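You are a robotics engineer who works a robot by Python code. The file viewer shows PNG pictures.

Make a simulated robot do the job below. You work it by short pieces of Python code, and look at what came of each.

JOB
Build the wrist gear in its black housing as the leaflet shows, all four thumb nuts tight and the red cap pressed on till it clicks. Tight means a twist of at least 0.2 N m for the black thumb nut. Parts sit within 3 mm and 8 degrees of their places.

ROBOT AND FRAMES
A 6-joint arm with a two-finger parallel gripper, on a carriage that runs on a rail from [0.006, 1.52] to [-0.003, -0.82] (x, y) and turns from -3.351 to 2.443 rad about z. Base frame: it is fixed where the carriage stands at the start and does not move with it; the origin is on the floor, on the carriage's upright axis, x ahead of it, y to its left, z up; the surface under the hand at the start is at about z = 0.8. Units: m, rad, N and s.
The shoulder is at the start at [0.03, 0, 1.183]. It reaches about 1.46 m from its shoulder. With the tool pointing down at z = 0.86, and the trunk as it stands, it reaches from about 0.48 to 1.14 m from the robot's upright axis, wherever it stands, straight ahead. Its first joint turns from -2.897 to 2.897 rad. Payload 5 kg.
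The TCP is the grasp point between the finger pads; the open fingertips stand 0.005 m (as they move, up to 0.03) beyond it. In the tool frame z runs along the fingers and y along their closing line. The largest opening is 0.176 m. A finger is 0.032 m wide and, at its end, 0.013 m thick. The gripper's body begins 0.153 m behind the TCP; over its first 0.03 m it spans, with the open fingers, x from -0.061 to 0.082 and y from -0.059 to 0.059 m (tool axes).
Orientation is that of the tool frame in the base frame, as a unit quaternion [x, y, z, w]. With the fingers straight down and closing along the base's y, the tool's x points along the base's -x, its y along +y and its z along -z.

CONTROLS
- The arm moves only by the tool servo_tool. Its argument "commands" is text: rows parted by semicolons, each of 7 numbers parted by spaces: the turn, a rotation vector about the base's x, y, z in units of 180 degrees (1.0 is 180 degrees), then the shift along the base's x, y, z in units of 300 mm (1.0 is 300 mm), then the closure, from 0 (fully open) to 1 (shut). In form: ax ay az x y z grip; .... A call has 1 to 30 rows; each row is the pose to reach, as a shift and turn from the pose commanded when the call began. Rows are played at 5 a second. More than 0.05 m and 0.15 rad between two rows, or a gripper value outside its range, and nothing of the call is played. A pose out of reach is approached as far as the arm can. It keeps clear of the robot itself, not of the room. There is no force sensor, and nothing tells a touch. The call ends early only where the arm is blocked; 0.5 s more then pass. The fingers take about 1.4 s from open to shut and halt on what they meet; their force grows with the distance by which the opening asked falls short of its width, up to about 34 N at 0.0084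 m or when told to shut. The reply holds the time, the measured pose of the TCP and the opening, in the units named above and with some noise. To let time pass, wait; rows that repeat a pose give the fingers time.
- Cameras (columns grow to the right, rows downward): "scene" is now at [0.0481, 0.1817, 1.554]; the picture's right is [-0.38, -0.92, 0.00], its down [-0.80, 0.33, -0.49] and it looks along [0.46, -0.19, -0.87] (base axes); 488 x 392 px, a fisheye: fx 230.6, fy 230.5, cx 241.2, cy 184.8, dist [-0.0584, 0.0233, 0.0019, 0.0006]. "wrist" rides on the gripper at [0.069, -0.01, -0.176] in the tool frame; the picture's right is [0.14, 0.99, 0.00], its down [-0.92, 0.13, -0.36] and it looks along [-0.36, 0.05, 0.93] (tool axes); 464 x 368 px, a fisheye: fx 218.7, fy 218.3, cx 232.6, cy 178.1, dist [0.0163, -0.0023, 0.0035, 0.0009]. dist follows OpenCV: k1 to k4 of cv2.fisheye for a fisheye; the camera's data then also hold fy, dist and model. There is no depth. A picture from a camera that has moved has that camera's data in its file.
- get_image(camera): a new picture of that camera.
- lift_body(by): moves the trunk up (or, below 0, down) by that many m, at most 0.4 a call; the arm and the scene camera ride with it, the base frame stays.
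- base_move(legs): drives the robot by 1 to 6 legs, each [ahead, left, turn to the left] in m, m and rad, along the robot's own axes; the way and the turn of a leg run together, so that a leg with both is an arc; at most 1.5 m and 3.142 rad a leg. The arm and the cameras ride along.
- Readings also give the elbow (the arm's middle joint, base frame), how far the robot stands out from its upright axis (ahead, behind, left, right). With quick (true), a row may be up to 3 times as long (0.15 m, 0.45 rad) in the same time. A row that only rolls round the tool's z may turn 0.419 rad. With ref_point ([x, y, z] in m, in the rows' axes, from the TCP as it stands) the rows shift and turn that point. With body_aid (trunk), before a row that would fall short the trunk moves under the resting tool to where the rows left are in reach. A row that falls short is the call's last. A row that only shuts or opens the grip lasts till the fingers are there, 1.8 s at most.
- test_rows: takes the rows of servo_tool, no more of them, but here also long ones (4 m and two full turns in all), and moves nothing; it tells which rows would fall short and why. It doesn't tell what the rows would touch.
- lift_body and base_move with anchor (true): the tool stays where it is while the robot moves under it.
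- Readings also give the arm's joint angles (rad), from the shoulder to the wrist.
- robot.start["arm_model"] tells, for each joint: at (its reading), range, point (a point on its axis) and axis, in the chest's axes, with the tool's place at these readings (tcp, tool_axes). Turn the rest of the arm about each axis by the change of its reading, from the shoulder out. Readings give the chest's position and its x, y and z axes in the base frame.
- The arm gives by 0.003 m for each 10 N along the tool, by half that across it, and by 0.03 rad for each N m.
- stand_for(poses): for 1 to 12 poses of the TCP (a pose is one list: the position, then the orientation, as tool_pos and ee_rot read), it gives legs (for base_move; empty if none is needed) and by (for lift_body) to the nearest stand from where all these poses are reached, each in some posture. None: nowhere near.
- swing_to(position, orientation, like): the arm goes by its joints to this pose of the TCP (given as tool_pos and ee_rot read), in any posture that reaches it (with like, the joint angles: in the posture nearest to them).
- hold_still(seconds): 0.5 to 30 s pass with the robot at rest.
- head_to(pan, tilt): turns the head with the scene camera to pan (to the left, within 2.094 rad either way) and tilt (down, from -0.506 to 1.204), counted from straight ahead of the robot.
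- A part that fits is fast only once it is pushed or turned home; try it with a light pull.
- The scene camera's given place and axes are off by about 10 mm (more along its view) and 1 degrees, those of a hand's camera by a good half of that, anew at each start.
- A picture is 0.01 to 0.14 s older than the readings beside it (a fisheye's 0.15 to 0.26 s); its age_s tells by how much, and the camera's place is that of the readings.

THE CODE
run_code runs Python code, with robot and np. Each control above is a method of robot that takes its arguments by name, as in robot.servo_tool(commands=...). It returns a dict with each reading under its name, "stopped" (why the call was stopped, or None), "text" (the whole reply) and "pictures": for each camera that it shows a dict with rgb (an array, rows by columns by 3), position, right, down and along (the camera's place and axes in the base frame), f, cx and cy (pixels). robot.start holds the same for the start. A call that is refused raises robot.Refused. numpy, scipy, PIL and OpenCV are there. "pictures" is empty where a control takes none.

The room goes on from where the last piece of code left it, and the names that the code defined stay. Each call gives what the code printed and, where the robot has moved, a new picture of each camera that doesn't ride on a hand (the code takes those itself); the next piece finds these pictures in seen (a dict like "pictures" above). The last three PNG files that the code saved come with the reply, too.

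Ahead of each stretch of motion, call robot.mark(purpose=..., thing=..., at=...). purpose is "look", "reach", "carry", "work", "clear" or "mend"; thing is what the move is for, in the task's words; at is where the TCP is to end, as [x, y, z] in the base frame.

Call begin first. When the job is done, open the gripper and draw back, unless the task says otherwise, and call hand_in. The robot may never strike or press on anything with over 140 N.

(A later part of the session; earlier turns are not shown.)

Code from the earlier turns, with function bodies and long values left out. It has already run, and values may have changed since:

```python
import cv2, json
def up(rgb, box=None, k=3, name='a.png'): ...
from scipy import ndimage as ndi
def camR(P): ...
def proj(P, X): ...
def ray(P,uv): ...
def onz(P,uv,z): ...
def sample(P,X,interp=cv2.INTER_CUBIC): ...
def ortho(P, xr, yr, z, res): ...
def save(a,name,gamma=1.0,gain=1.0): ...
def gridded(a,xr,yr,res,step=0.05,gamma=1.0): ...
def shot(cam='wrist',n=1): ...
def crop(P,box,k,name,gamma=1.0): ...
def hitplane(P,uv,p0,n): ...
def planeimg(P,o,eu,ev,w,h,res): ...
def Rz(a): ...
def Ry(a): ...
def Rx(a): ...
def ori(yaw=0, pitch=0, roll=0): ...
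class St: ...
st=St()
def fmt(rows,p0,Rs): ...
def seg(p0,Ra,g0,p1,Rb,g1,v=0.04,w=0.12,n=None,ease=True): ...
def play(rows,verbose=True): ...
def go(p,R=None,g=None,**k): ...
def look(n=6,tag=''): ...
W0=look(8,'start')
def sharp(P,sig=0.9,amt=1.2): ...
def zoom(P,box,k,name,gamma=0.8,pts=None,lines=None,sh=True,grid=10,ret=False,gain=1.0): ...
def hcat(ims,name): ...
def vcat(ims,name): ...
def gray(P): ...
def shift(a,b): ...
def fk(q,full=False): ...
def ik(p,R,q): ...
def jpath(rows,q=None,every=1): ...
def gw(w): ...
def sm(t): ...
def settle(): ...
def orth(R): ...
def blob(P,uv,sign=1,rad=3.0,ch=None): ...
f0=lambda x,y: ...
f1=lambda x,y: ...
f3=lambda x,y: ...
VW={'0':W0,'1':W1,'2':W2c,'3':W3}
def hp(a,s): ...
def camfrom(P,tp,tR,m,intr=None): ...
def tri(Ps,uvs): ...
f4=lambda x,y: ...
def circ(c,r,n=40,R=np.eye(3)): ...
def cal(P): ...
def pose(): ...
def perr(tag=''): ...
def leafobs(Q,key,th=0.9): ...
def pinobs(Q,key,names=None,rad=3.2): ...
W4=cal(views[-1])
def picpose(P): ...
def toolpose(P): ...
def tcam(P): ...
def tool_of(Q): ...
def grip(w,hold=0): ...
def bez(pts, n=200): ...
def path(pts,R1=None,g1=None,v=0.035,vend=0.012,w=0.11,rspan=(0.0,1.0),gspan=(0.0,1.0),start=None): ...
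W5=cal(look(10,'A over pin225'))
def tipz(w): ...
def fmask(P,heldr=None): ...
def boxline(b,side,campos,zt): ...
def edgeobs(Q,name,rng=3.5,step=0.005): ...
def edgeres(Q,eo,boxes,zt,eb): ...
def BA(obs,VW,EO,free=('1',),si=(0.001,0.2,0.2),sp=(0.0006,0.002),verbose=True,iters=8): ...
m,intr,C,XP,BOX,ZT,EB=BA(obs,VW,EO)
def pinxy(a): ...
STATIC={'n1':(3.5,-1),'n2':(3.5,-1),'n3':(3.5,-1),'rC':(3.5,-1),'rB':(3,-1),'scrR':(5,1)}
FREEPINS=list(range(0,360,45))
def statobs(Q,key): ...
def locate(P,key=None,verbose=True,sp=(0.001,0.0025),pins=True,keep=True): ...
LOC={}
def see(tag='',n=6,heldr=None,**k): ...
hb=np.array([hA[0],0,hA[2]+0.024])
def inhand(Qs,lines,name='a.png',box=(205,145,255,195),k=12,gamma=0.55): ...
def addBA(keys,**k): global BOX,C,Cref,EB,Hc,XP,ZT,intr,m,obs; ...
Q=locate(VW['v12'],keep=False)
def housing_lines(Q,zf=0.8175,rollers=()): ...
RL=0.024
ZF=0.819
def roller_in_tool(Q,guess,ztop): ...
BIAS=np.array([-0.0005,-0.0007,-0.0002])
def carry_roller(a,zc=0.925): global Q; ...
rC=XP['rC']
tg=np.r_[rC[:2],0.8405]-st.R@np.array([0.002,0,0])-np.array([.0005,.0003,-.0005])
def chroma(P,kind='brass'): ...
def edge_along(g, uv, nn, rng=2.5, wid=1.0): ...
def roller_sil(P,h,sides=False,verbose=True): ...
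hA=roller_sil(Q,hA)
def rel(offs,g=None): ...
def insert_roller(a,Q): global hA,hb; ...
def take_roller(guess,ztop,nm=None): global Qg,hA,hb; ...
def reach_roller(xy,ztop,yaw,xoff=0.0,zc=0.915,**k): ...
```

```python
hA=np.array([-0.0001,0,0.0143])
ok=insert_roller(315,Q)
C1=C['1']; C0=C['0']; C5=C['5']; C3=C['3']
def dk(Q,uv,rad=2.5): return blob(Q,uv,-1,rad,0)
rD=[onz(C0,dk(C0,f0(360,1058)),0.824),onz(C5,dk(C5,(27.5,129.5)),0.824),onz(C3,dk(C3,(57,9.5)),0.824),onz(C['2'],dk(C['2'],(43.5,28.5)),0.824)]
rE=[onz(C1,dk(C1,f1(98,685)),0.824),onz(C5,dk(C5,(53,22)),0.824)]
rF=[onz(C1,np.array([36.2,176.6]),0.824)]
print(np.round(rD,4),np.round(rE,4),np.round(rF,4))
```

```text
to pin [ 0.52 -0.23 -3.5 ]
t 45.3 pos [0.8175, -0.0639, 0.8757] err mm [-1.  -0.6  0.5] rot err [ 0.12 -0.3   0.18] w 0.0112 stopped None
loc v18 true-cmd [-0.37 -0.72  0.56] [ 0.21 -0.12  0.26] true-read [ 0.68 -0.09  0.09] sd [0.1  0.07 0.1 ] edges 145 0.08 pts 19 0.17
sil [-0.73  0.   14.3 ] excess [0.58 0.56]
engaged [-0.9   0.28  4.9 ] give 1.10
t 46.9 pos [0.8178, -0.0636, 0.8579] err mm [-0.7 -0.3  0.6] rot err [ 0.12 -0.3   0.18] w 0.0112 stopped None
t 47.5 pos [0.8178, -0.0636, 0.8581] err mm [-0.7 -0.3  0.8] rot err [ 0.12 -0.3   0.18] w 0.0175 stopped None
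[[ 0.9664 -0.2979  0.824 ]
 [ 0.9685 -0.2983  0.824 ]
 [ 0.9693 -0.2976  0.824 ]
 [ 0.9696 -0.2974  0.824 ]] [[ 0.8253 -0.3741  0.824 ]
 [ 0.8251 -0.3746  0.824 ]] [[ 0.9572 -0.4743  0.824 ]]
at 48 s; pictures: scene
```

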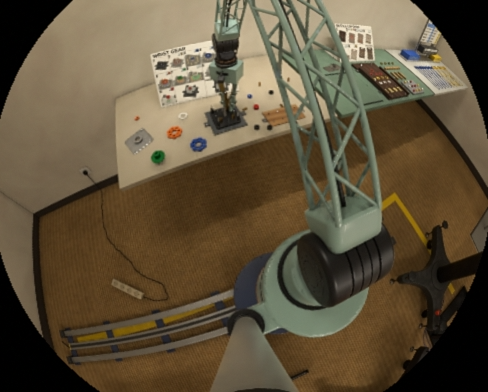

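```python
rD=np.array([0.9688,-0.2978]); rE=np.array([0.8252,-0.3743]); rF=np.array([0.9572,-0.4743])
reach_roller(rD,0.824,45,xoff=-0.001,v=0.042)
if take_roller(rD,0.824):
    d=carry_roller(45); hs=roller_sil(Q,hA)
    zoom(Qg,(0,0,464,368),3,'w3.png',grid=20)
```

```text
t 52.0 pos [0.9655, -0.2988, 0.8425] err mm [-2.6 -0.3  2. ] rot err [ 0.15 -0.06 -0.08] w 0.0253 stopped None
loc v19 true-cmd [-1.88  0.68  1.75] [ 0.18 -0.05  0.05] true-read [0.82 0.78 0.25] sd [0.33 0.37 0.54] edges 130 0.09 pts 2 1.0
sil [-1.07 -3.48 18.25] excess [-1.51 -1.56 -0.44 -0.32]
sil [-1.06 -3.44 18.25] excess [-1.54 -1.54 -0.44 -0.44]
OFF CENTRE
at 52 s; pictures: scene, a.png
```

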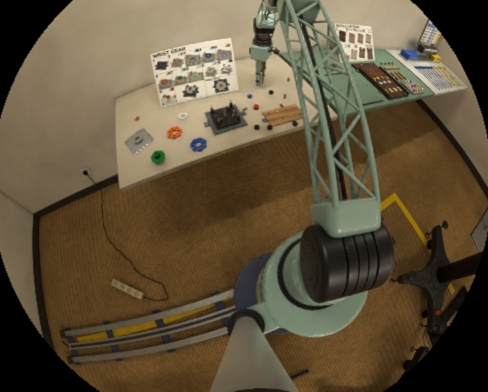

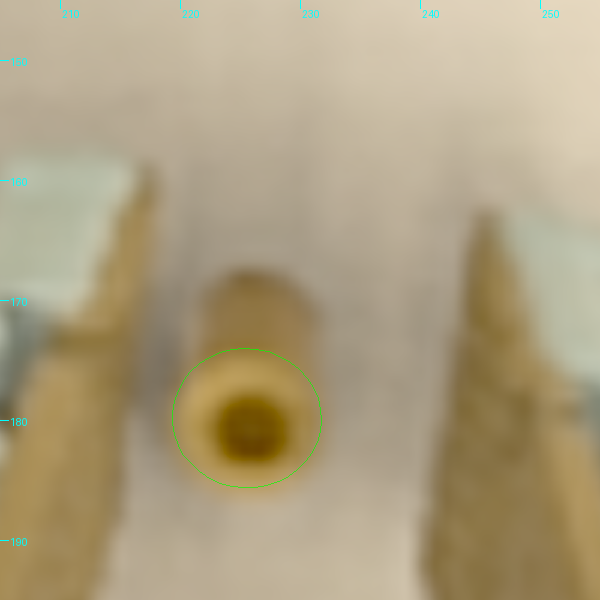

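```python
dd=st.R@np.array([0.0,-0.003,0.001]); rel([dd],gw(0.02))
Xr=Qg['tp']+Qg['tR']@np.array([-0.0014,-0.003,0.01825])
if take_roller(Xr,0.824):
    d=carry_roller(45); hs=roller_sil(Q,hA)
    zoom(Qg,(0,0,464,368),3,'w3.png',grid=20)
```

```text
t 53.2 pos [0.9695, -0.3002, 0.8391] err mm [-0.7  0.4 -0.4] rot err [ 0.15 -0.06 -0.08] w 0.0194 stopped None
loc v20 true-cmd [-1.5   1.12  0.67] [ 0.1  -0.02  0.07] true-read [-0.79  0.59  0.87] sd [0.33 0.37 0.53] edges 129 0.08 pts 2 1.12
sil [-1.44 -0.2  16.17] excess [-1.14 -1.14 -0.54 -0.57]
sil [-1.45 -0.21 16.17] excess [-1.14 -1.14 -0.56 -0.55]
t 54.7 pos [0.9695, -0.3001, 0.8392] err mm [-0.7  0.5 -0.3] rot err [ 0.15 -0.06 -0.08] w 0.0118 stopped None
t 58.2 pos [0.8159, -0.0024, 0.8844] err mm [-1.3  2.1 -1.4] rot err [ 0.    0.   -0.08] w 0.0118 stopped None
loc v21 true-cmd [-1.01  1.   -0.22] [ 0.17  0.06 -0.  ] true-read [ 0.2  -1.14  1.04] sd [0.11 0.1  0.14] edges 79 0.03 pts 22 0.12
to pin [ 0.55 -1.82 -2.98]
sil [-2.97  0.   16.17] excess [0.48 0.48]
at 59 s; pictures: scene, a.png, w3.png
```

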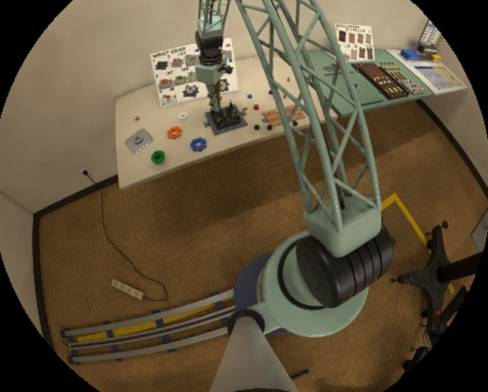

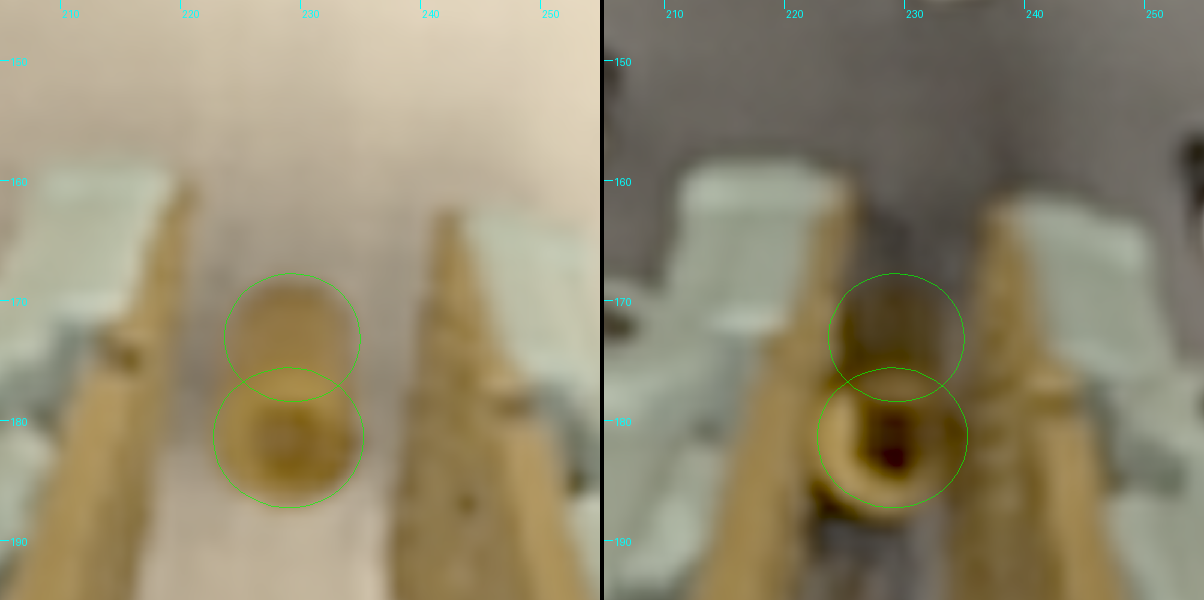

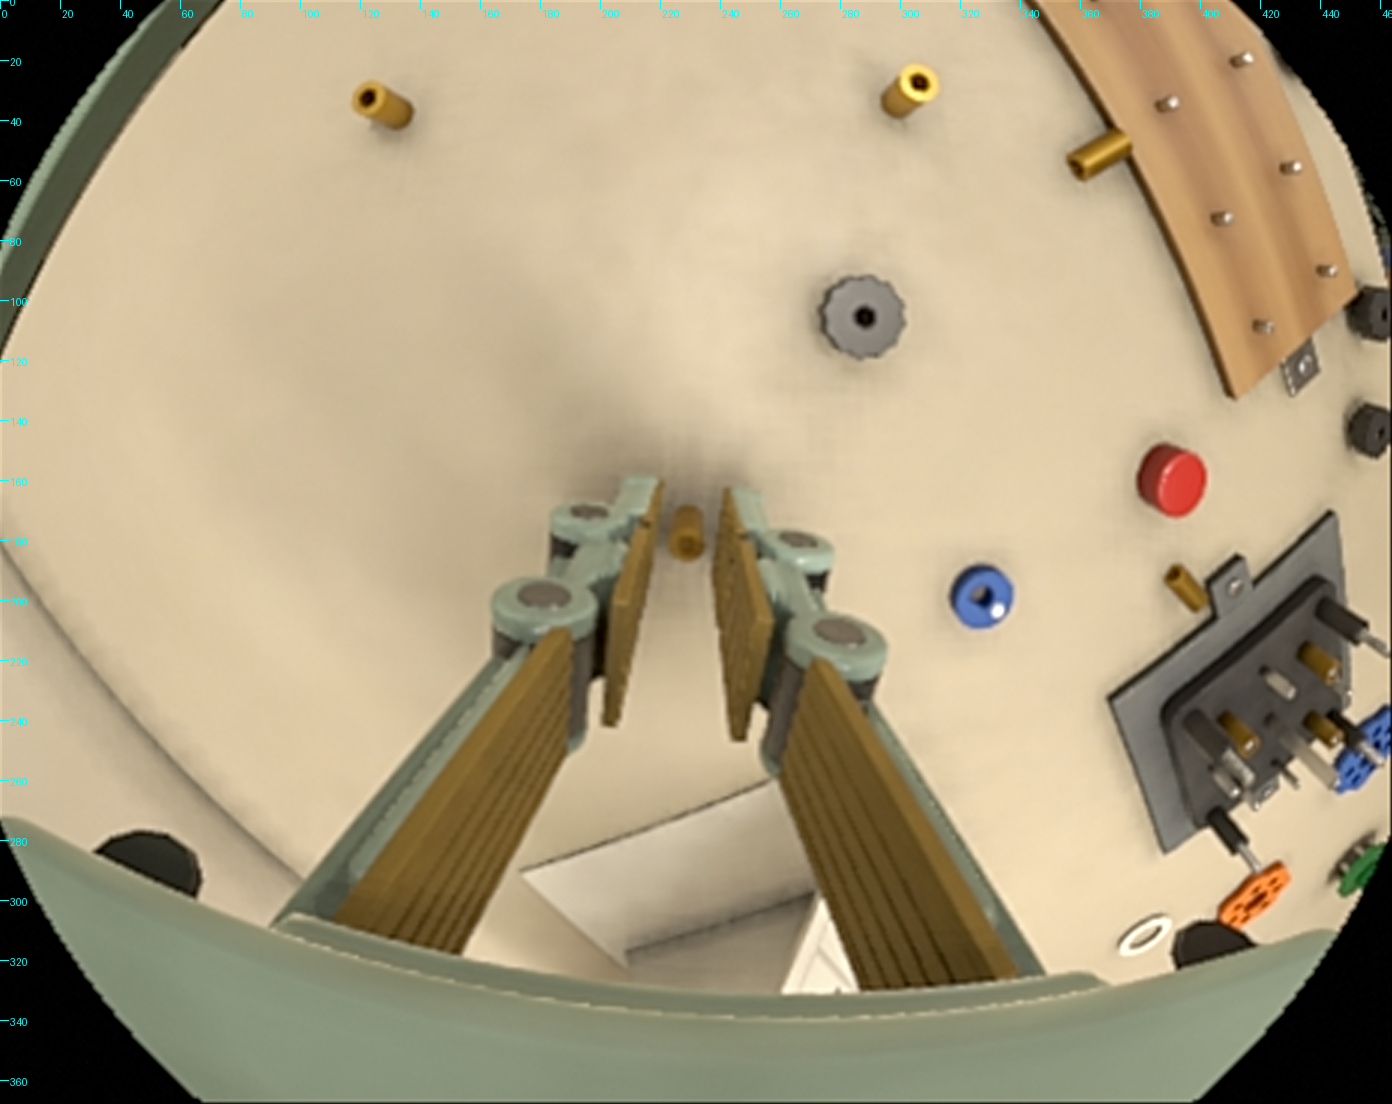

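```python
QD=Qg
rE=onz(QD,blob(QD,(306,27.5),-1,3.5,0),0.824)[:2]; rF=onz(QD,blob(QD,(122.5,32.5),-1,3.5,0),0.824)[:2]; print(rE,rF)
hA[0]=-0.002
if insert_roller(45,Q):
    reach_roller(rE+[0.001,0],0.824,0,xoff=0.0,v=0.042)
    if take_roller(rE,0.824):
        d=carry_roller(180); hs=roller_sil(Q,hA)
        zoom(Qg,(0,0,464,368),3,'w3.png',grid=20)
```

```text
[ 0.82616794 -0.37417768] [ 0.95944265 -0.47596936]
to pin [ 0.16 -2.21 -2.98]
t 59.3 pos [0.8166, -0.0078, 0.8839] err mm [-0.8 -1.  -0.9] rot err [ 0.15 -0.06 -0.08] w 0.0118 stopped None
loc v22 true-cmd [-0.13  0.44 -0.29] [0.21 0.04 0.01] true-read [0.64 1.38 0.68] sd [0.11 0.1  0.14] edges 78 0.04 pts 21 0.1
to pin [-0.89  0.53 -1.93]
t 60.3 pos [0.8151, -0.0069, 0.8853] err mm [-1.4 -0.7  0.5] rot err [ 0.15 -0.06 -0.08] w 0.0118 stopped None
loc v23 true-cmd [-0.57 -0.61  0.68] [0.21 0.05 0.  ] true-read [0.71 0.06 0.53] sd [0.11 0.11 0.14] edges 79 0.04 pts 21 0.11
to pin [ 0.45  1.05 -2.98]
t 61.9 pos [0.8165, -0.006, 0.8759] err mm [-0.4 -0.8  0. ] rot err [ 0.15 -0.06 -0.08] w 0.0118 stopped None
loc v24 true-cmd [-0.37 -0.38  0.3 ] [0.18 0.06 0.01] true-read [0.06 0.35 0.68] sd [0.11 0.1  0.14] edges 76 0.04 pts 19 0.11
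sil [-3.17  0.   16.17] excess [0.78 0.78]
engaged [-0.2  -0.22  6.38] give -0.38
CHECK
at 62 s; pictures: scene, a.png
```

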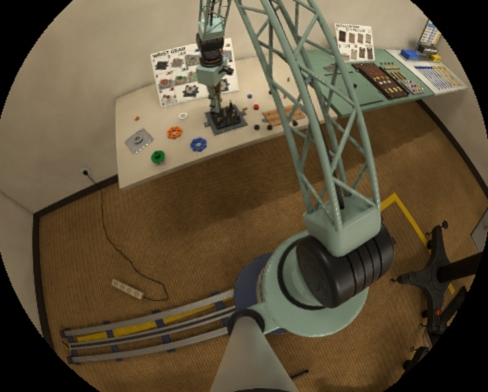

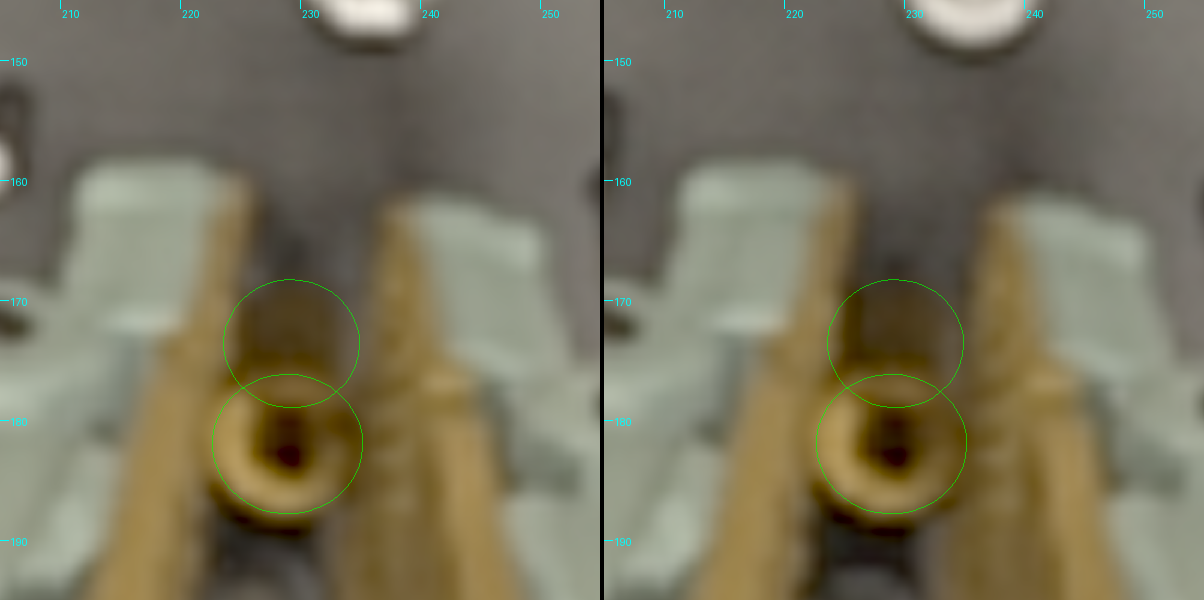

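```python
BIAS=np.array([-0.00065,-0.00055,0.0002])
def seat_roller(eng):
    z=0.0228-eng
    rel([[0,0,-z*f] for f in (.25,.58,.85,1)])
    robot.mark(purpose='clear',thing='brass roller',at=[st.p[0],st.p[1],0.915]); grip(0.018)
def slowend(rows,ds=(0.004,0.0018,0.0006),dirv=(0,0,1)):
    p,R,g=rows[-1]; dirv=np.array(dirv,float)
    while len(rows)>1 and np.linalg.norm(rows[-2][0]-p)<ds[0]*1.6: rows.pop(-2)
    return rows[:-1]+[(p+dirv*d,R,g) for d in ds]+[rows[-1]]
def carry_roller(a,zc=0.925):
    global Q
    tg=pinxy(a)+[0,0,0.003]-st.R@hb-BIAS
    robot.mark(purpose='carry',thing='brass roller',at=list(tg-[0,0,0.026]))
    play(slowend(path([[st.p[0],st.p[1],zc],[tg[0],tg[1],zc],tg],v=0.04)))
    FREEPINS.remove(a)
    Q=see('over pin'); d=pinxy(a)-(Q['tp']+Q['tR']@hb); print('to pin',np.round(d*1e3,2))
    inhand([Qg,Q],[circ(hA,0.006),circ(hb,0.006)]); return d
def aim(Q,X,h,k=0.5):
    # shift of the command that should bring tool point h to X
    e=Q['tp']-st.p; return X-(st.p+Q['tR']@h+k*e+(1-k)*BIAS)
def insert_roller(a,Q):
    global hA,hb
    hb=hA+Qg['tR'].T@np.array([0,0,-RL]); hb[1]=0
    d=aim(Q,pinxy(a),hb); print('aim',np.round(d*1e3,2)); h1=roller_sil(Q,hA)
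    rel([[d[0],d[1],d[2]+0.0018],[d[0],d[1],d[2]+0.0008],[d[0],d[1],d[2]-0.0007],[d[0],d[1],d[2]-0.003],[d[0],d[1],d[2]-0.006]])
    Q2=see('on pin',n=4); d=pinxy(a)-(Q2['tp']+Q2['tR']@hb); h2=roller_sil(Q2,hA); give=(Q2['tp']-st.p-BIAS)[2]
    print('engaged',np.round(d*1e3,2),'give %.2f'%(give*1e3))
    if give>0.001 or abs(h2[0]-h1[0])>0.0008:
        print('CHECK'); inhand([Q,Q2],[circ(hA,0.006),circ(hb,0.006)]); return False
    seat_roller(d[2]); return True
def reach_roller(xy,ztop,yaw,xoff=0.0,zc=0.915,**k):
    R=ori(yaw); tg=np.r_[xy[:2],ztop+0.0165]-R@np.array([xoff,0,0])-BIAS
    robot.mark(purpose='reach',thing='brass roller',at=list(tg))
    play(slowend(path([[st.p[0],st.p[1],zc],[tg[0],tg[1],zc],tg],R,gw(0.026),rspan=(0.18,0.8),gspan=(0.2,0.6),**k),(0.004,0.001)))
seat_roller(0.00638)
reach_roller(rE,0.824,0,xoff=0.0,v=0.042)
if take_roller(rE,0.824):
    d=carry_roller(180); hs=roller_sil(Q,hA)
    zoom(Qg,(0,0,464,368),3,'w3.png',grid=20)
```

```text
t 63.7 pos [0.8158, -0.0055, 0.8608] err mm [-1.1 -0.3  1.3] rot err [ 0.15 -0.06 -0.08] w 0.0118 stopped None
t 64.2 pos [0.8157, -0.0055, 0.8607] err mm [-1.2 -0.3  1.2] rot err [ 0.15 -0.06 -0.08] w 0.0185 stopped None
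t 67.7 pos [0.8258, -0.3753, 0.8418] err mm [-1.  -1.7  1.5] rot err [-0.11  0.11  0.11] w 0.0253 stopped None
loc v25 true-cmd [ 0.24 -0.97  0.15] [0.07 0.09 0.39] true-read [ 1.26  0.6  -1.65] sd [0.16 0.16 0.38] edges 125 0.09 pts 3 0.68
sil [ 0.92 -0.97 16.45] excess [-0.84 -0.83 -1.44 -1.46]
sil [ 0.92 -0.97 16.45] excess [-0.84 -0.84 -1.44 -1.44]
t 69.1 pos [0.8258, -0.3752, 0.8421] err mm [-1.  -1.6  1.8] rot err [-0.11  0.11  0.23] w 0.0119 stopped None
t 72.8 pos [0.7472, -0.0333, 0.8866] err mm [-0.2 -0.2  1. ] rot err [-0.11  0.11  0.23] w 0.0119 stopped None
loc v26 true-cmd [ 0.01 -0.16  1.19] [0.01 0.03 0.25] true-read [0.23 0.09 0.03] sd [0.19 0.17 0.26] edges 117 0.15 pts 3 0.36
to pin [-0.64 -0.4  -3.99]
sil [ 0.94  0.   16.45] excess [-0.6  -0.61]
at 73 s; pictures: scene, a.png, w3.png
```

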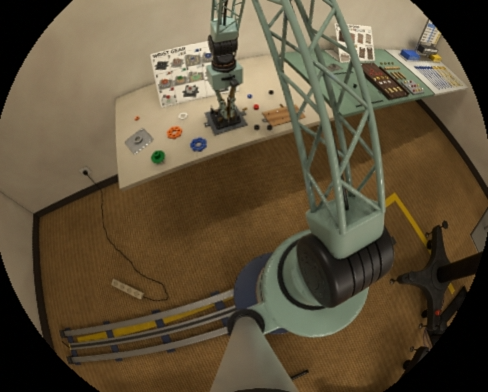

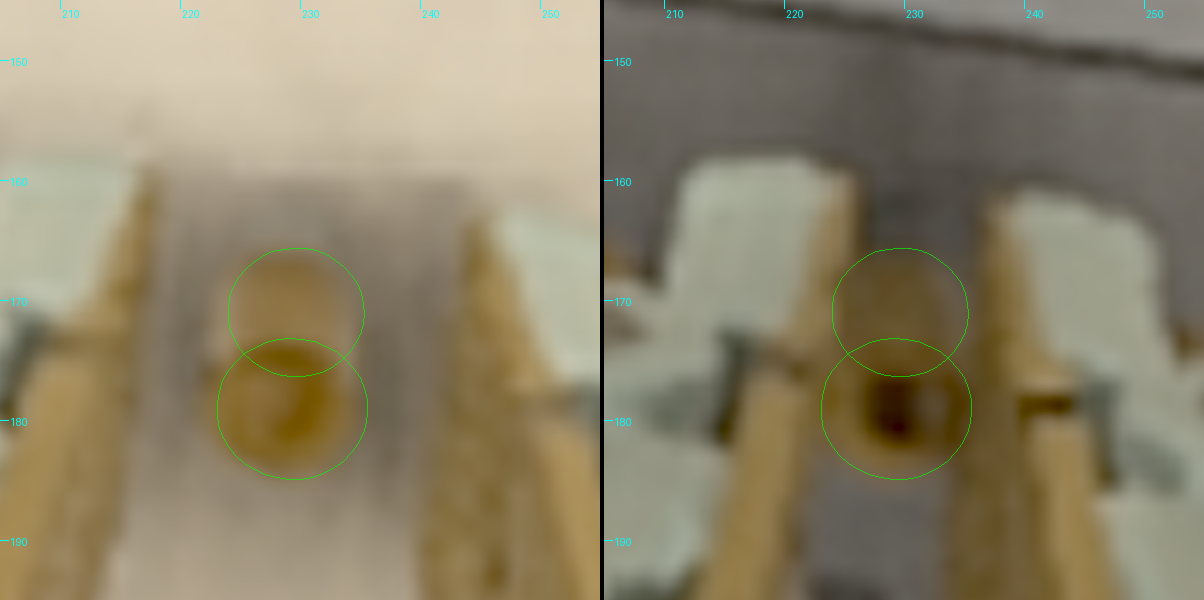

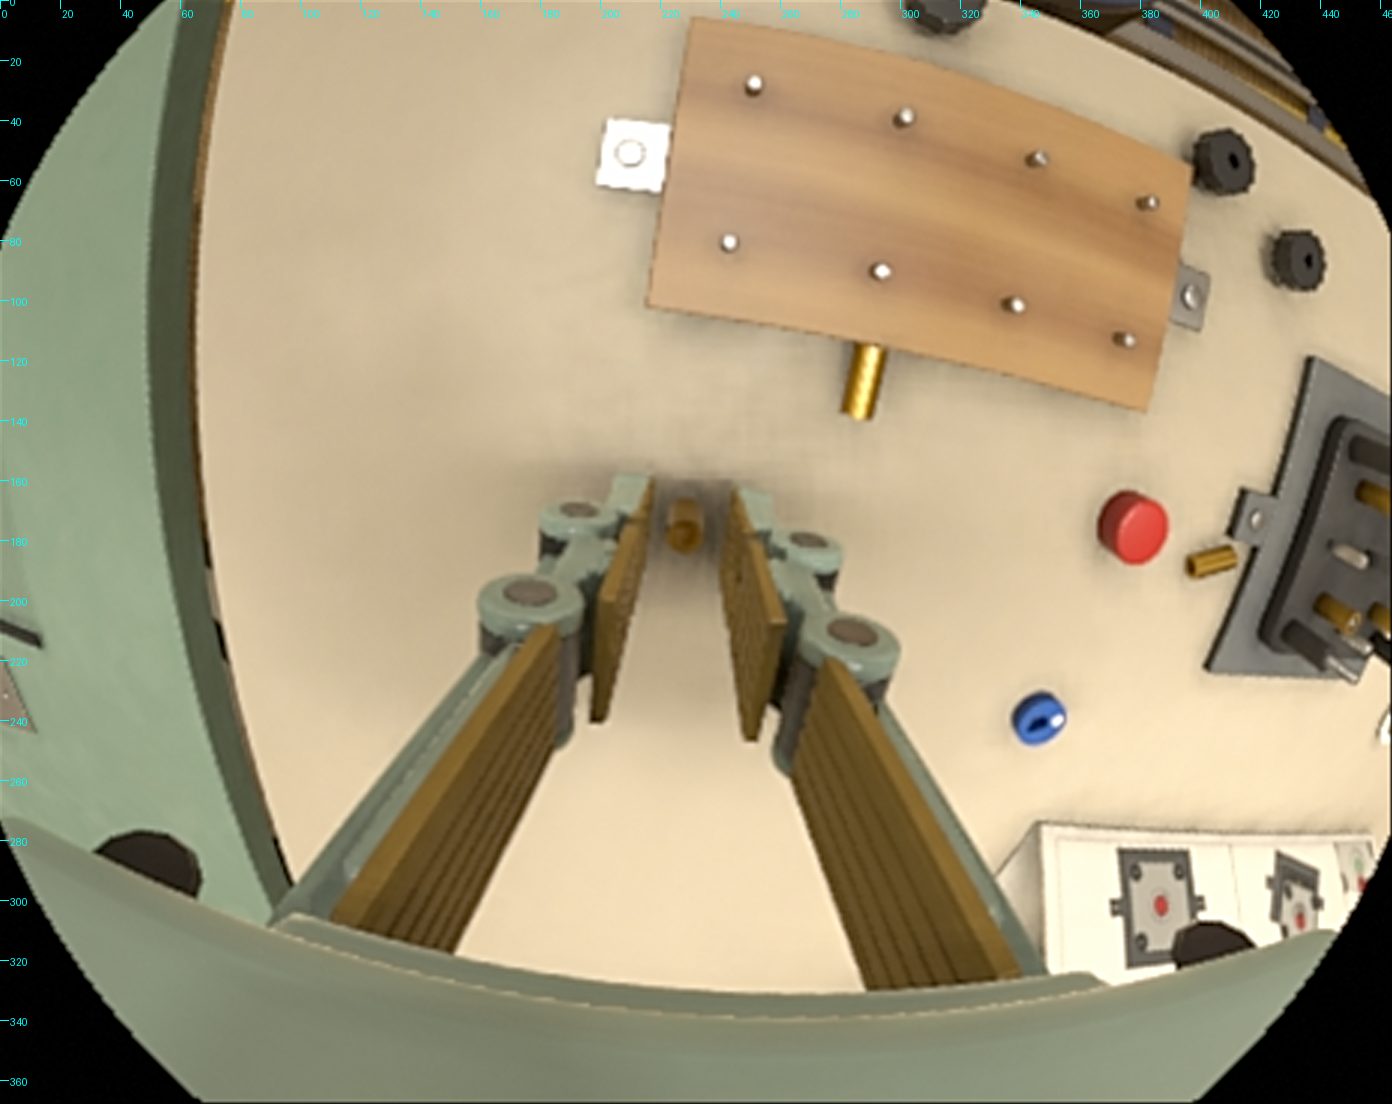

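```python
QE=Qg; print('green edge',onz(QE,np.array([[65.,150],[72,230],[95,290]]),0.8))
if insert_roller(180,Q):
    reach_roller(rF+[0.001,0],0.824,0,xoff=0.0,v=0.042)
    if take_roller(rF,0.824):
        d=carry_roller(0); hs=roller_sil(Q,hA)
        zoom(Qg,(0,0,464,368),3,'w3.png',grid=20)
```

```text
green edge [[ 0.82656435 -0.58378422  0.8       ]
 [ 0.94988941 -0.59506898  0.8       ]
 [ 1.08282351 -0.58446911  0.8       ]]
aim [-0.31 -0.2  -3.49]
sil [ 0.94  0.   16.45] excess [-0.6  -0.61]
t 74.6 pos [0.7459, -0.033, 0.8761] err mm [-1.2  0.3 -0. ] rot err [-0.11  0.11  0.23] w 0.0119 stopped None
loc v27 true-cmd [-0.59  0.    0.44] [-0.01  0.06  0.24] true-read [ 0.62 -0.25  0.79] sd [0.17 0.17 0.25] edges 111 0.11 pts 3 0.24
sil [ 0.81  0.   16.45] excess [-0.28 -0.25]
engaged [ 0.29 -0.34  6.25] give 0.24
t 76.1 pos [0.746, -0.0334, 0.8601] err mm [-1.1 -0.1  0.5] rot err [-0.11  0.11  0.23] w 0.011 stopped None
t 76.9 pos [0.7471, -0.0332, 0.8593] err mm [-0.   0.1 -0.3] rot err [-0.11  0.11  0.23] w 0.0176 stopped None
t 81.1 pos [0.9609, -0.4759, 0.8394] err mm [-0.2 -0.5 -0.9] rot err [ 0.11 -0.11  0.  ] w 0.0257 stopped None
loc v28 true-cmd [-0.17 -0.34 -0.45] [ 0.08 -0.05 -0.01] true-read [0.02 0.04 0.25] sd [0.63 1.   0.89] edges 13 0.02 pts 0 
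sil [ 2.33 -1.58 15.85] excess [-1.19 -1.17 -1.52 -0.81]
sil [ 2.39 -1.66 15.85] excess [-1.17 -1.17 -1.2  -1.1 ]
t 82.4 pos [0.9602, -0.4775, 0.841] err mm [-0.9 -0.4  0.7] rot err [ 0.11 -0.11  0.  ] w 0.0122 stopped None
t 86.6 pos [0.8322, -0.0333, 0.885] err mm [-0.7  0.2 -0. ] rot err [ 0.11 -0.11  0.  ] w 0.0122 stopped None
loc v29 true-cmd [-0.74 -0.23  0.28] [ 0.06 -0.05  0.06] true-read [ 0.1  -0.28  0.21] sd [0.16 0.17 0.23] edges 108 0.08 pts 4 0.14
to pin [ 0.05 -0.36 -3.08]
sil [ 2.71  0.   15.85] excess [-0.98 -1.  ]
at 87 s; pictures: scene, a.png, w3.png
```

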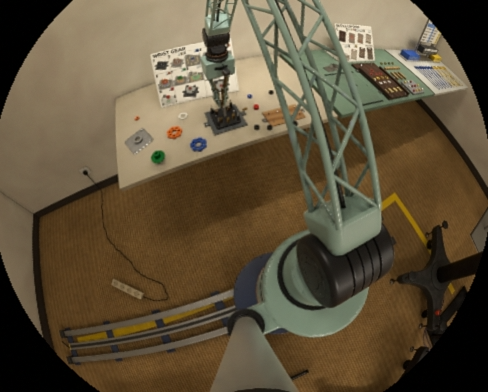

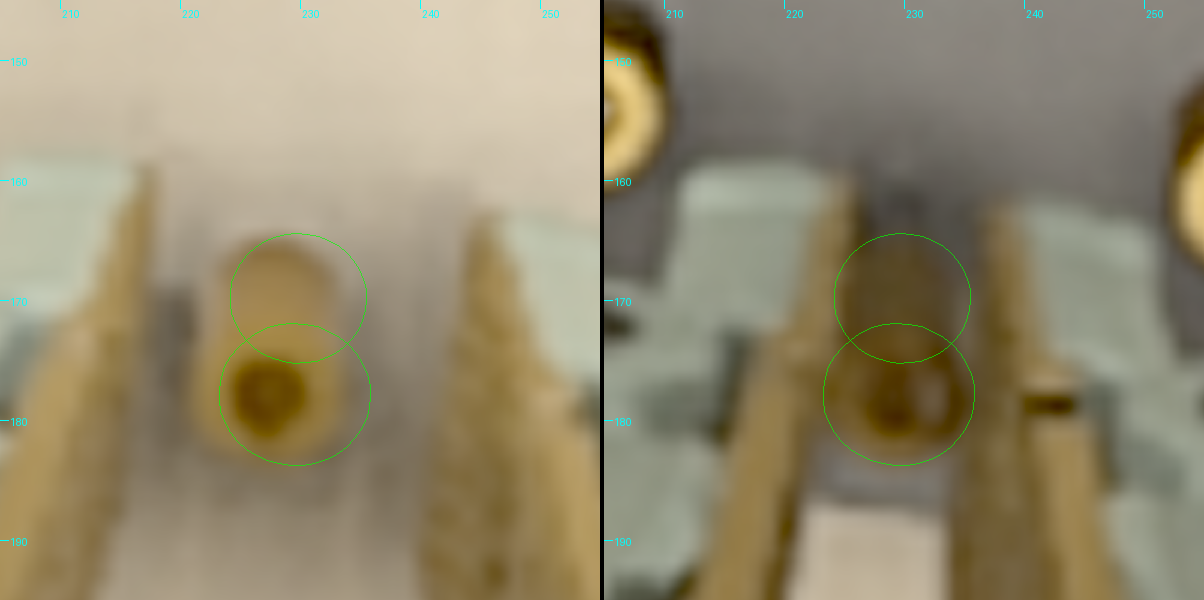

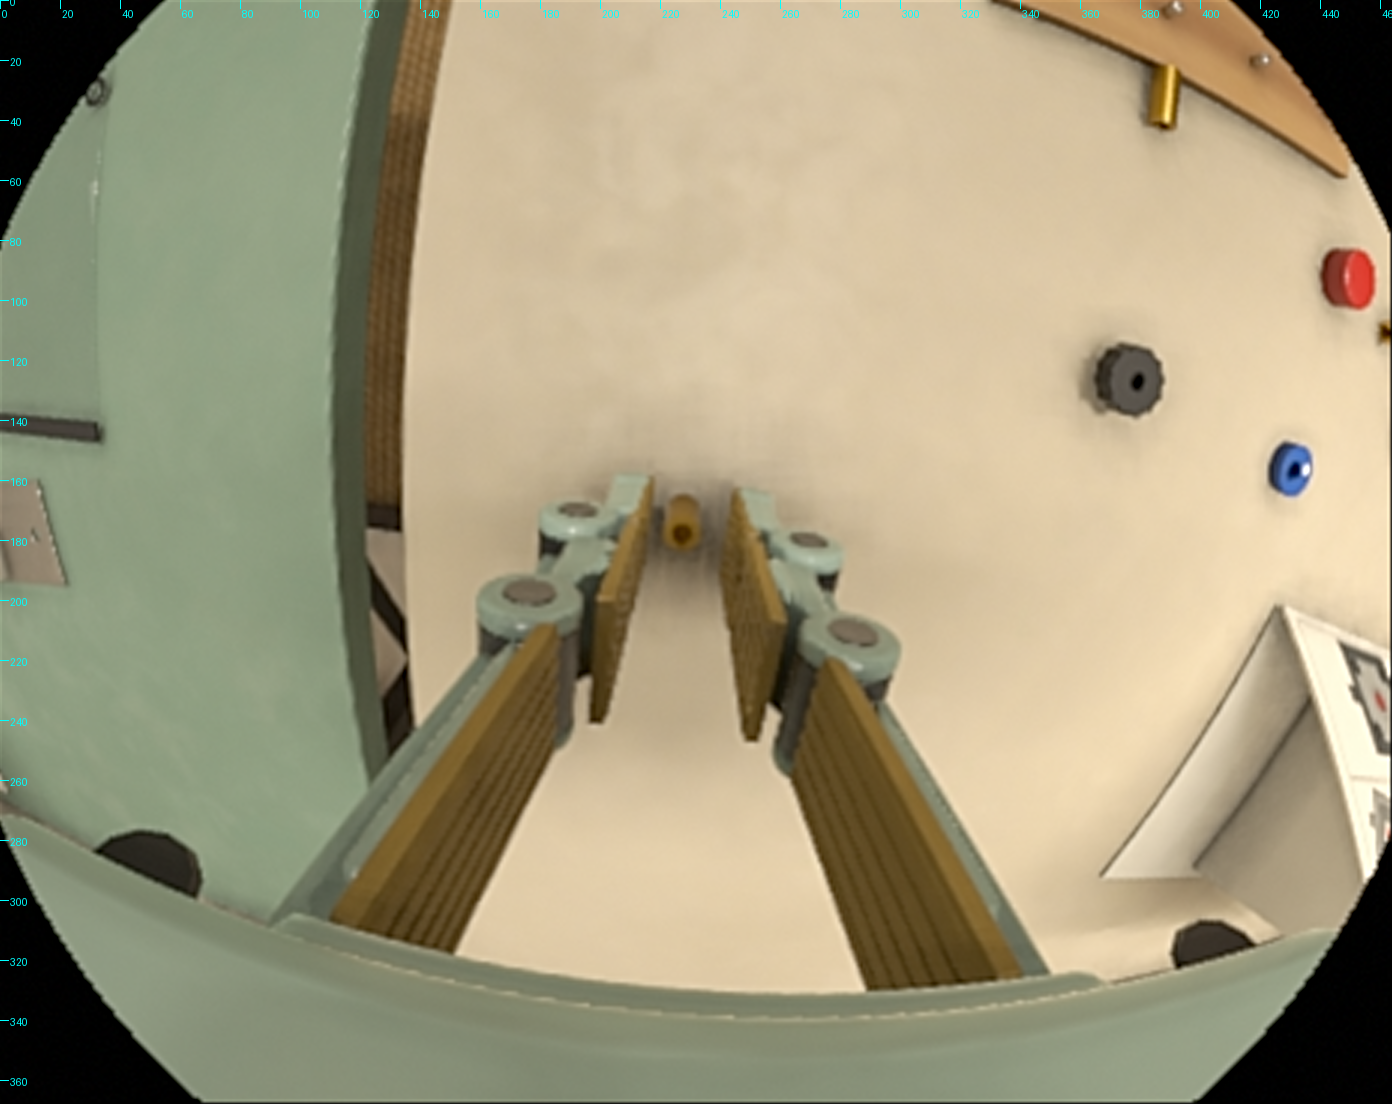

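```python
QF=Qg; Q29=Q; hA[0]=0.0025
ok=insert_roller(0,Q)
CAM={k:C[k] for k in C}
for k in LOC:
    if k not in CAM: CAM[k]=locate(LOC[k][0],key=k,verbose=False,keep=False,pins=False)
def basis(e):
    e=e/np.linalg.norm(e); a=np.cross(e,[0,0,1.]) if abs(e[2])<0.9 else np.cross(e,[0,1.,0]); a/=np.linalg.norm(a); return np.stack([a,np.cross(e,a),e],1)
def cylpts(c,e,r,L,n=48):
    B=basis(e); return np.vstack([circ(c-B[:,2]*L/2,r,n,B),circ(c+B[:,2]*L/2,r,n,B)])
def hullpts(Q,X,step=1.5):
    uv=proj(Q,X); H=cv2.convexHull(uv.astype(np.float32)).reshape(-1,2).astype(float); H=np.vstack([H,H[:1]])
    s=np.r_[0,np.cumsum(np.linalg.norm(np.diff(H,axis=0),axis=1))]; t=np.arange(0,s[-1],step)
    f=lambda t:np.stack([np.interp(t%s[-1],s,H[:,0]),np.interp(t%s[-1],s,H[:,1])],1)
    p=f(t); d=f(t+0.7)-f(t-0.7); d/=np.linalg.norm(d,axis=1)[:,None]; n=np.stack([d[:,1],-d[:,0]],1)
    n*=np.sign(((p-p.mean(0))*n).sum(1))[:,None]; return p,n
def fitconvex(Qs,shape,x0,sx,feat,minstep=0.05,iters=4,verbose=True,rng=2.0,mask=True,bias_sd=0.5):
    x=np.r_[x0,np.zeros(len(Qs))].astype(float); nx=len(x0); G=[feat(Q) for Q in Qs]; FM=[fmask(Q) if mask is True else (np.ones((368,464),np.uint8) if mask is False else mask(Q)) for Q in Qs]
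    for it in range(iters):
        E=[]
        for Q,g,fm in zip(Qs,G,FM):
            p,n=hullpts(Q,shape(x[:nx])); pp=[]; nn=[]
            for a,b in zip(p,n):
                if not(4<a[0]<459 and 4<a[1]<363) or not fm[int(round(a[1])),int(round(a[0]))]: continue
                o,stp=edge_along(g,a,b,rng,0.5)
                if stp>minstep and abs(o)<rng: pp.append(a+o*b); nn.append(b)
            E.append((np.array(pp).reshape(-1,2),np.array(nn).reshape(-1,2)))
        def f(x):
            X=shape(x[:nx]); return np.concatenate([(p*n).sum(1)-(proj(Q,X)@n.T).max(0)-x[nx+i] if len(p) else np.zeros(0) for i,(Q,(p,n)) in enumerate(zip(Qs,E))])
        wv=np.ones(len(f(x)))
        for j in range(5):
            F=lambda x:np.r_[f(x)*wv/0.35,(x[:nx]-x0)/sx,x[nx:]/bias_sd]
            r0=F(x); stp=np.r_[np.array(sx)*1e-2,np.ones(len(Qs))*1e-2]; J=np.stack([(F(x+d)-r0)/d.sum() for d in np.diag(stp)],1)
            x=x-np.linalg.lstsq(J,r0,rcond=None)[0]; e=f(x); wv=1/np.sqrt(1+(e/0.35)**2)
    sd=np.sqrt(np.diag(np.linalg.inv(J.T@J)))
    if verbose: print('fit',np.round(x[:nx],5),'sd',np.round(sd[:nx],5),'bias',np.round(x[nx:],2),'n',[len(a) for a,b in E],'med',np.round(np.median(np.abs(e)),2))
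    return x[:nx]
def visible(X,keys=None,mind=0.6):
    out=[]
    for k,Q in CAM.items():
        if keys and k not in keys: continue
        uv=proj(Q,X); d=X-Q['position']
        if 15<uv[0]<449 and 12<uv[1]<340 and cv2.erode(fmask(Q),np.ones((15,15),np.uint8))[int(uv[1]),int(uv[0])] and -d[2]/np.linalg.norm(d)>mind: out.append((k,round(float(np.linalg.norm(d)),2)))
    return out
def tiles(Qs,X,lines=None,half=18,k=9,name='a.png',gamma=0.7,cols=4):
    ims=[]
    for Q in Qs:
        uv=proj(Q,X); ims.append(zoom(Q,(uv[0]-half,uv[1]-half,uv[0]+half,uv[1]+half),k,'',gamma,ret=True,grid=0,lines=None if lines is None else (lines(Q) if callable(lines) else [proj(Q,l) for l in lines])))
    return vcat([hcat(ims[i:i+cols],None) for i in range(0,len(ims),cols)],name)
L1=onz(C['5'],np.array([157.7,134.7]),0.806); L2=onz(QE,np.array([287.5,126.5]),0.806); print(L1,L2,visible(L1),visible(L2))
```

```text
aim [ 0.12 -0.2  -3.04]
sil [ 2.71  0.   15.85] excess [-0.98 -0.99]
t 88.6 pos [0.8324, -0.0353, 0.8756] err mm [-0.7 -1.6 -0.4] rot err [ 0.11 -0.11  0.  ] w 0.0122 stopped None
loc v30 true-cmd [-0.89 -0.54 -0.15] [ 0.08 -0.12  0.07] true-read [0.37 0.11 0.54] sd [0.14 0.16 0.23] edges 99 0.11 pts 4 0.1
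sil [ 1.14  0.   15.85] excess [0.64 0.65]
engaged [0.15 0.13 6.4 ] give -0.35
CHECK
[ 0.81133993 -0.1448343   0.806     ] [ 0.76940491 -0.32488955  0.806     ] [('0', 0.51), ('1', 0.38), ('5', 0.28), ('v09', 0.28), ('v10', 0.28), ('v11', 0.27), ('v19', 0.32), ('v20', 0.32), ('v21', 0.27), ('v22', 0.27), ('v23', 0.27), ('v24', 0.26), ('v25', 0.32), ('v26', 0.31), ('v27', 0.3), ('v29', 0.28), ('v30', 0.27)] [('0', 0.53), ('1', 0.46), ('5', 0.34), ('v09', 0.33), ('v10', 0.33), ('v16', 0.34), ('v17', 0.4), ('v18', 0.4), ('v19', 0.26), ('v20', 0.26), ('v25', 0.22), ('v26', 0.4), ('v27', 0.39), ('v28', 0.29), ('v29', 0.38), ('v30', 0.38)]
at 89 s; pictures: scene, a.png
```

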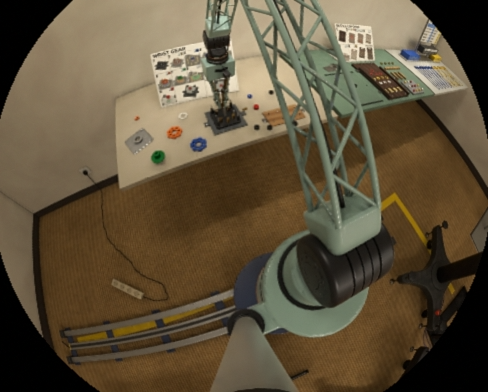

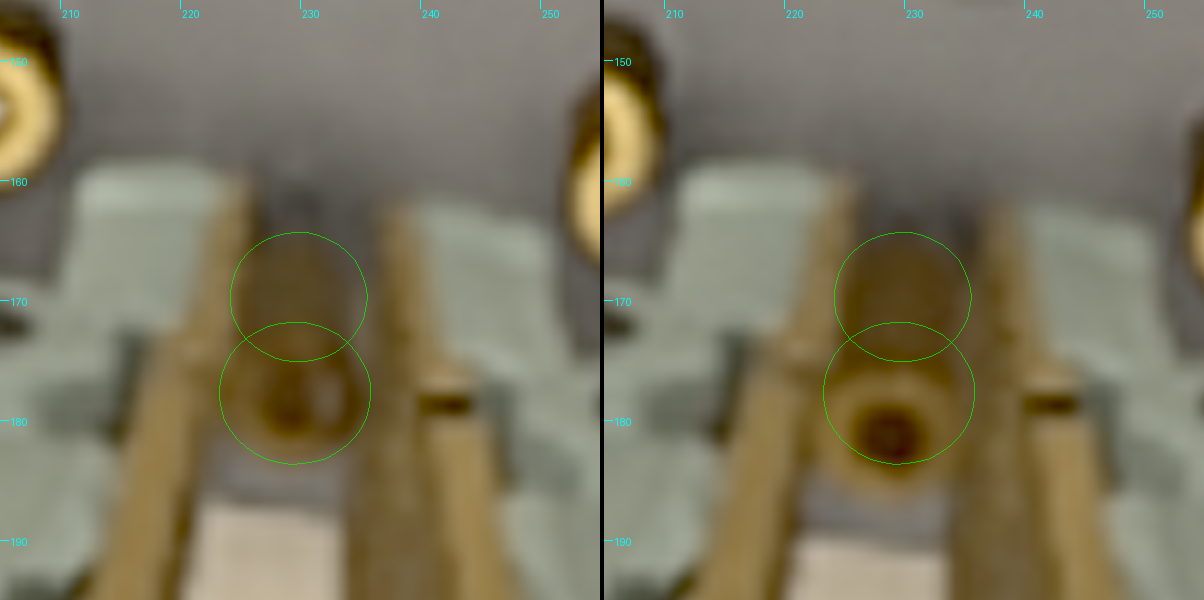

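```python
Q30=locate(look(24,'F check'))
T=tcam(W0)
def pl(Q): 
    c=pinxy(0); return [proj(Q,circ(c,0.0025)),proj(Q,circ([c[0],c[1],ZF],0.0025))]
a=[zoom(q,(212,152,248,192),18,'',0.55,ret=True,gain=1.5) for q in (Q29,Q30)]
b=[zoom(q,(212,152,248,192),18,'',0.55,ret=True,gain=1.5,lines=pl(q)) for q in (Q29,Q30)]
vcat([hcat(a,None),hcat(b,None)],'a.png')
S1=shot('scene',16); zoom(S1,(195,75,255,140),14,'s.png',0.6)
```

```text
loc v31 true-cmd [-0.88 -0.54 -0.16] [ 0.09 -0.11  0.07] true-read [0.38 0.1  0.54] sd [0.14 0.15 0.23] edges 101 0.11 pts 4 0.1
at 89 s; pictures: a.png, s.png
```

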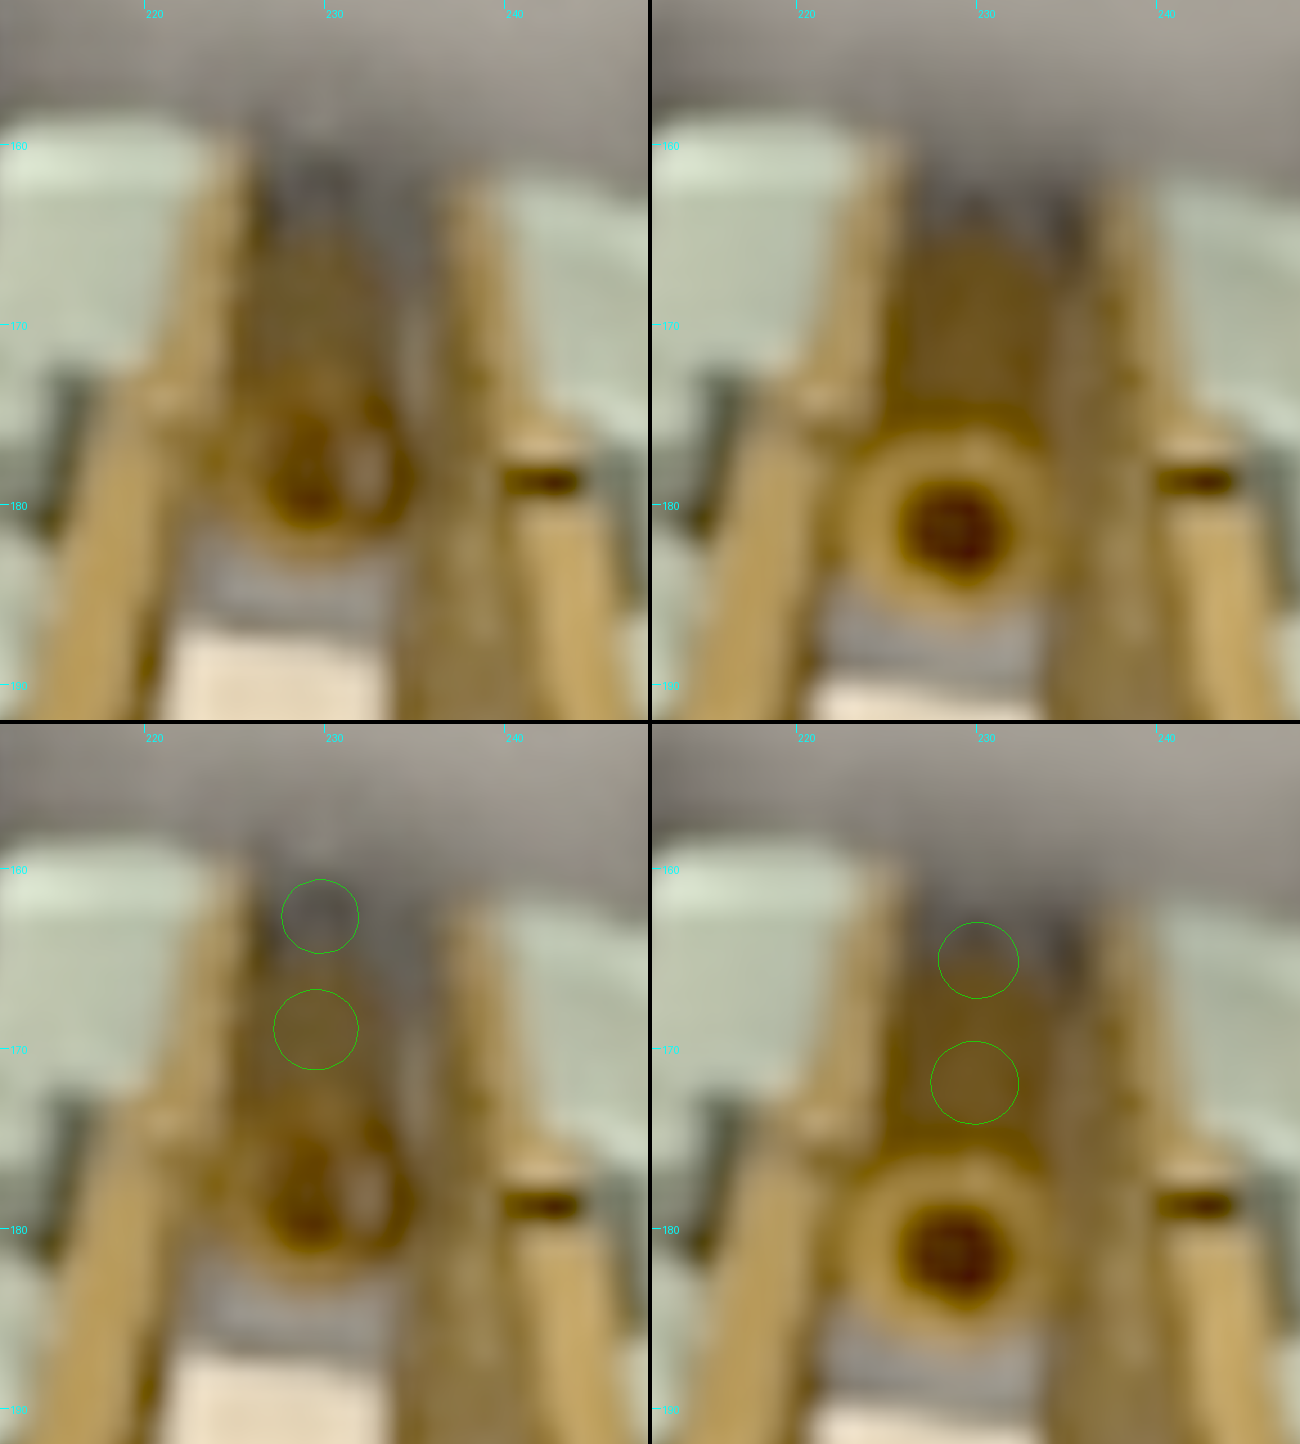

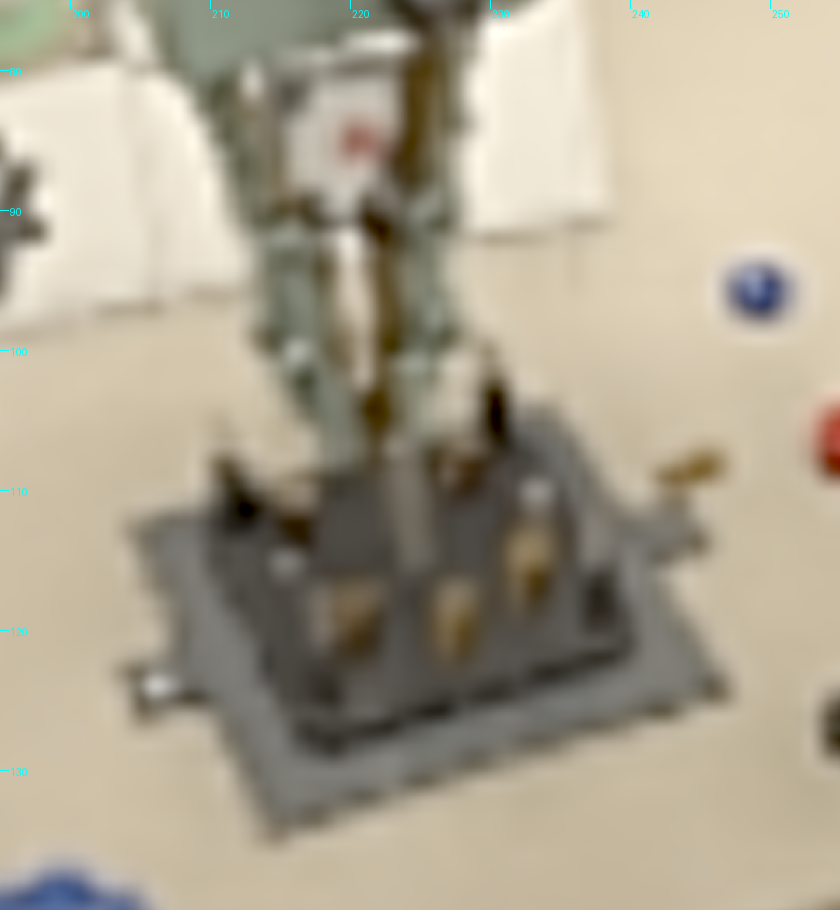

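```python
def fingap(P,ref):
    a=gray(ref); b=gray(P)
    l=shift(a[194:212,176:200],b[194:212,176:200])[0]; r=shift(a[204:222,260:286],b[204:222,260:286])[0]
    l2=shift(a[168:180,194:216],b[168:180,194:216])[0]; r2=shift(a[176:188,250:270],b[176:188,250:270])[0]
    return np.round([l[0],r[0],(r[0]-l[0])*0.13/0.2187,l2[0],r2[0],(r2[0]-l2[0])*0.175/0.2187],2)
for k in ['5','v11','v14','v15','v17','v18','v21','v24','v26','v27','v29','v30']:
    P=VW[k] if k in VW else LOC[k][0]; print(k,P['meas'][2],fingap(P,VW['5']))
```

```text
5 0.0115 [ 0. -0. -0. -0. -0. -0.]
v11 0.0115 [ 0.06  0.02 -0.02  0.09 -0.12 -0.17]
v14 0.0116 [ 0.13 -0.49 -0.37 -0.57 -0.1   0.38]
v15 0.0116 [ 0.23 -0.18 -0.24 -0.6   0.04  0.51]
Traceback (most recent call last):
  File "code39", line 8, in <module>
    P=VW[k] if k in VW else LOC[k][0]; print(k,P['meas'][2],fingap(P,VW['5']))
                                                            ~~~~~~^^^^^^^^^^^
  File "code39", line 4, in fingap
    l=shift(a[194:212,176:200],b[194:212,176:200])[0]; r=shift(a[204:222,260:286],b[204:222,260:286])[0]
                                                         ~~~~~^^^^^^^^^^^^^^^^^^^^^^^^^^^^^^^^^^^^^^^
  File "code8", line 8, in shift
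    cc,wm=cv2.findTransformECC(np.ascontiguousarray(a),np.ascontiguousarray(b),wm,cv2.MOTION_TRANSLATION,(3,100,1e-6),None,1)
          ~~~~~~~~~~~~~~~~~~~~^^^^^^^^^^^^^^^^^^^^^^^^^^^^^^^^^^^^^^^^^^^^^^^^^^^^^^^^^^^^^^^^^^^^^^^^^^^^^^^^^^^^^^^^^^^^^^^
cv2.error: OpenCV(4.12.0) /io/opencv/modules/video/src/ecc.cpp:589: error: (-7:Iterations do not converge) The algorithm stopped before its convergence. The correlation is going to be minimized. Images may be uncorrelated or non-overlapped in function 'findTransformECC'
at 89 s; pictures: none, as the robot has not moved
```

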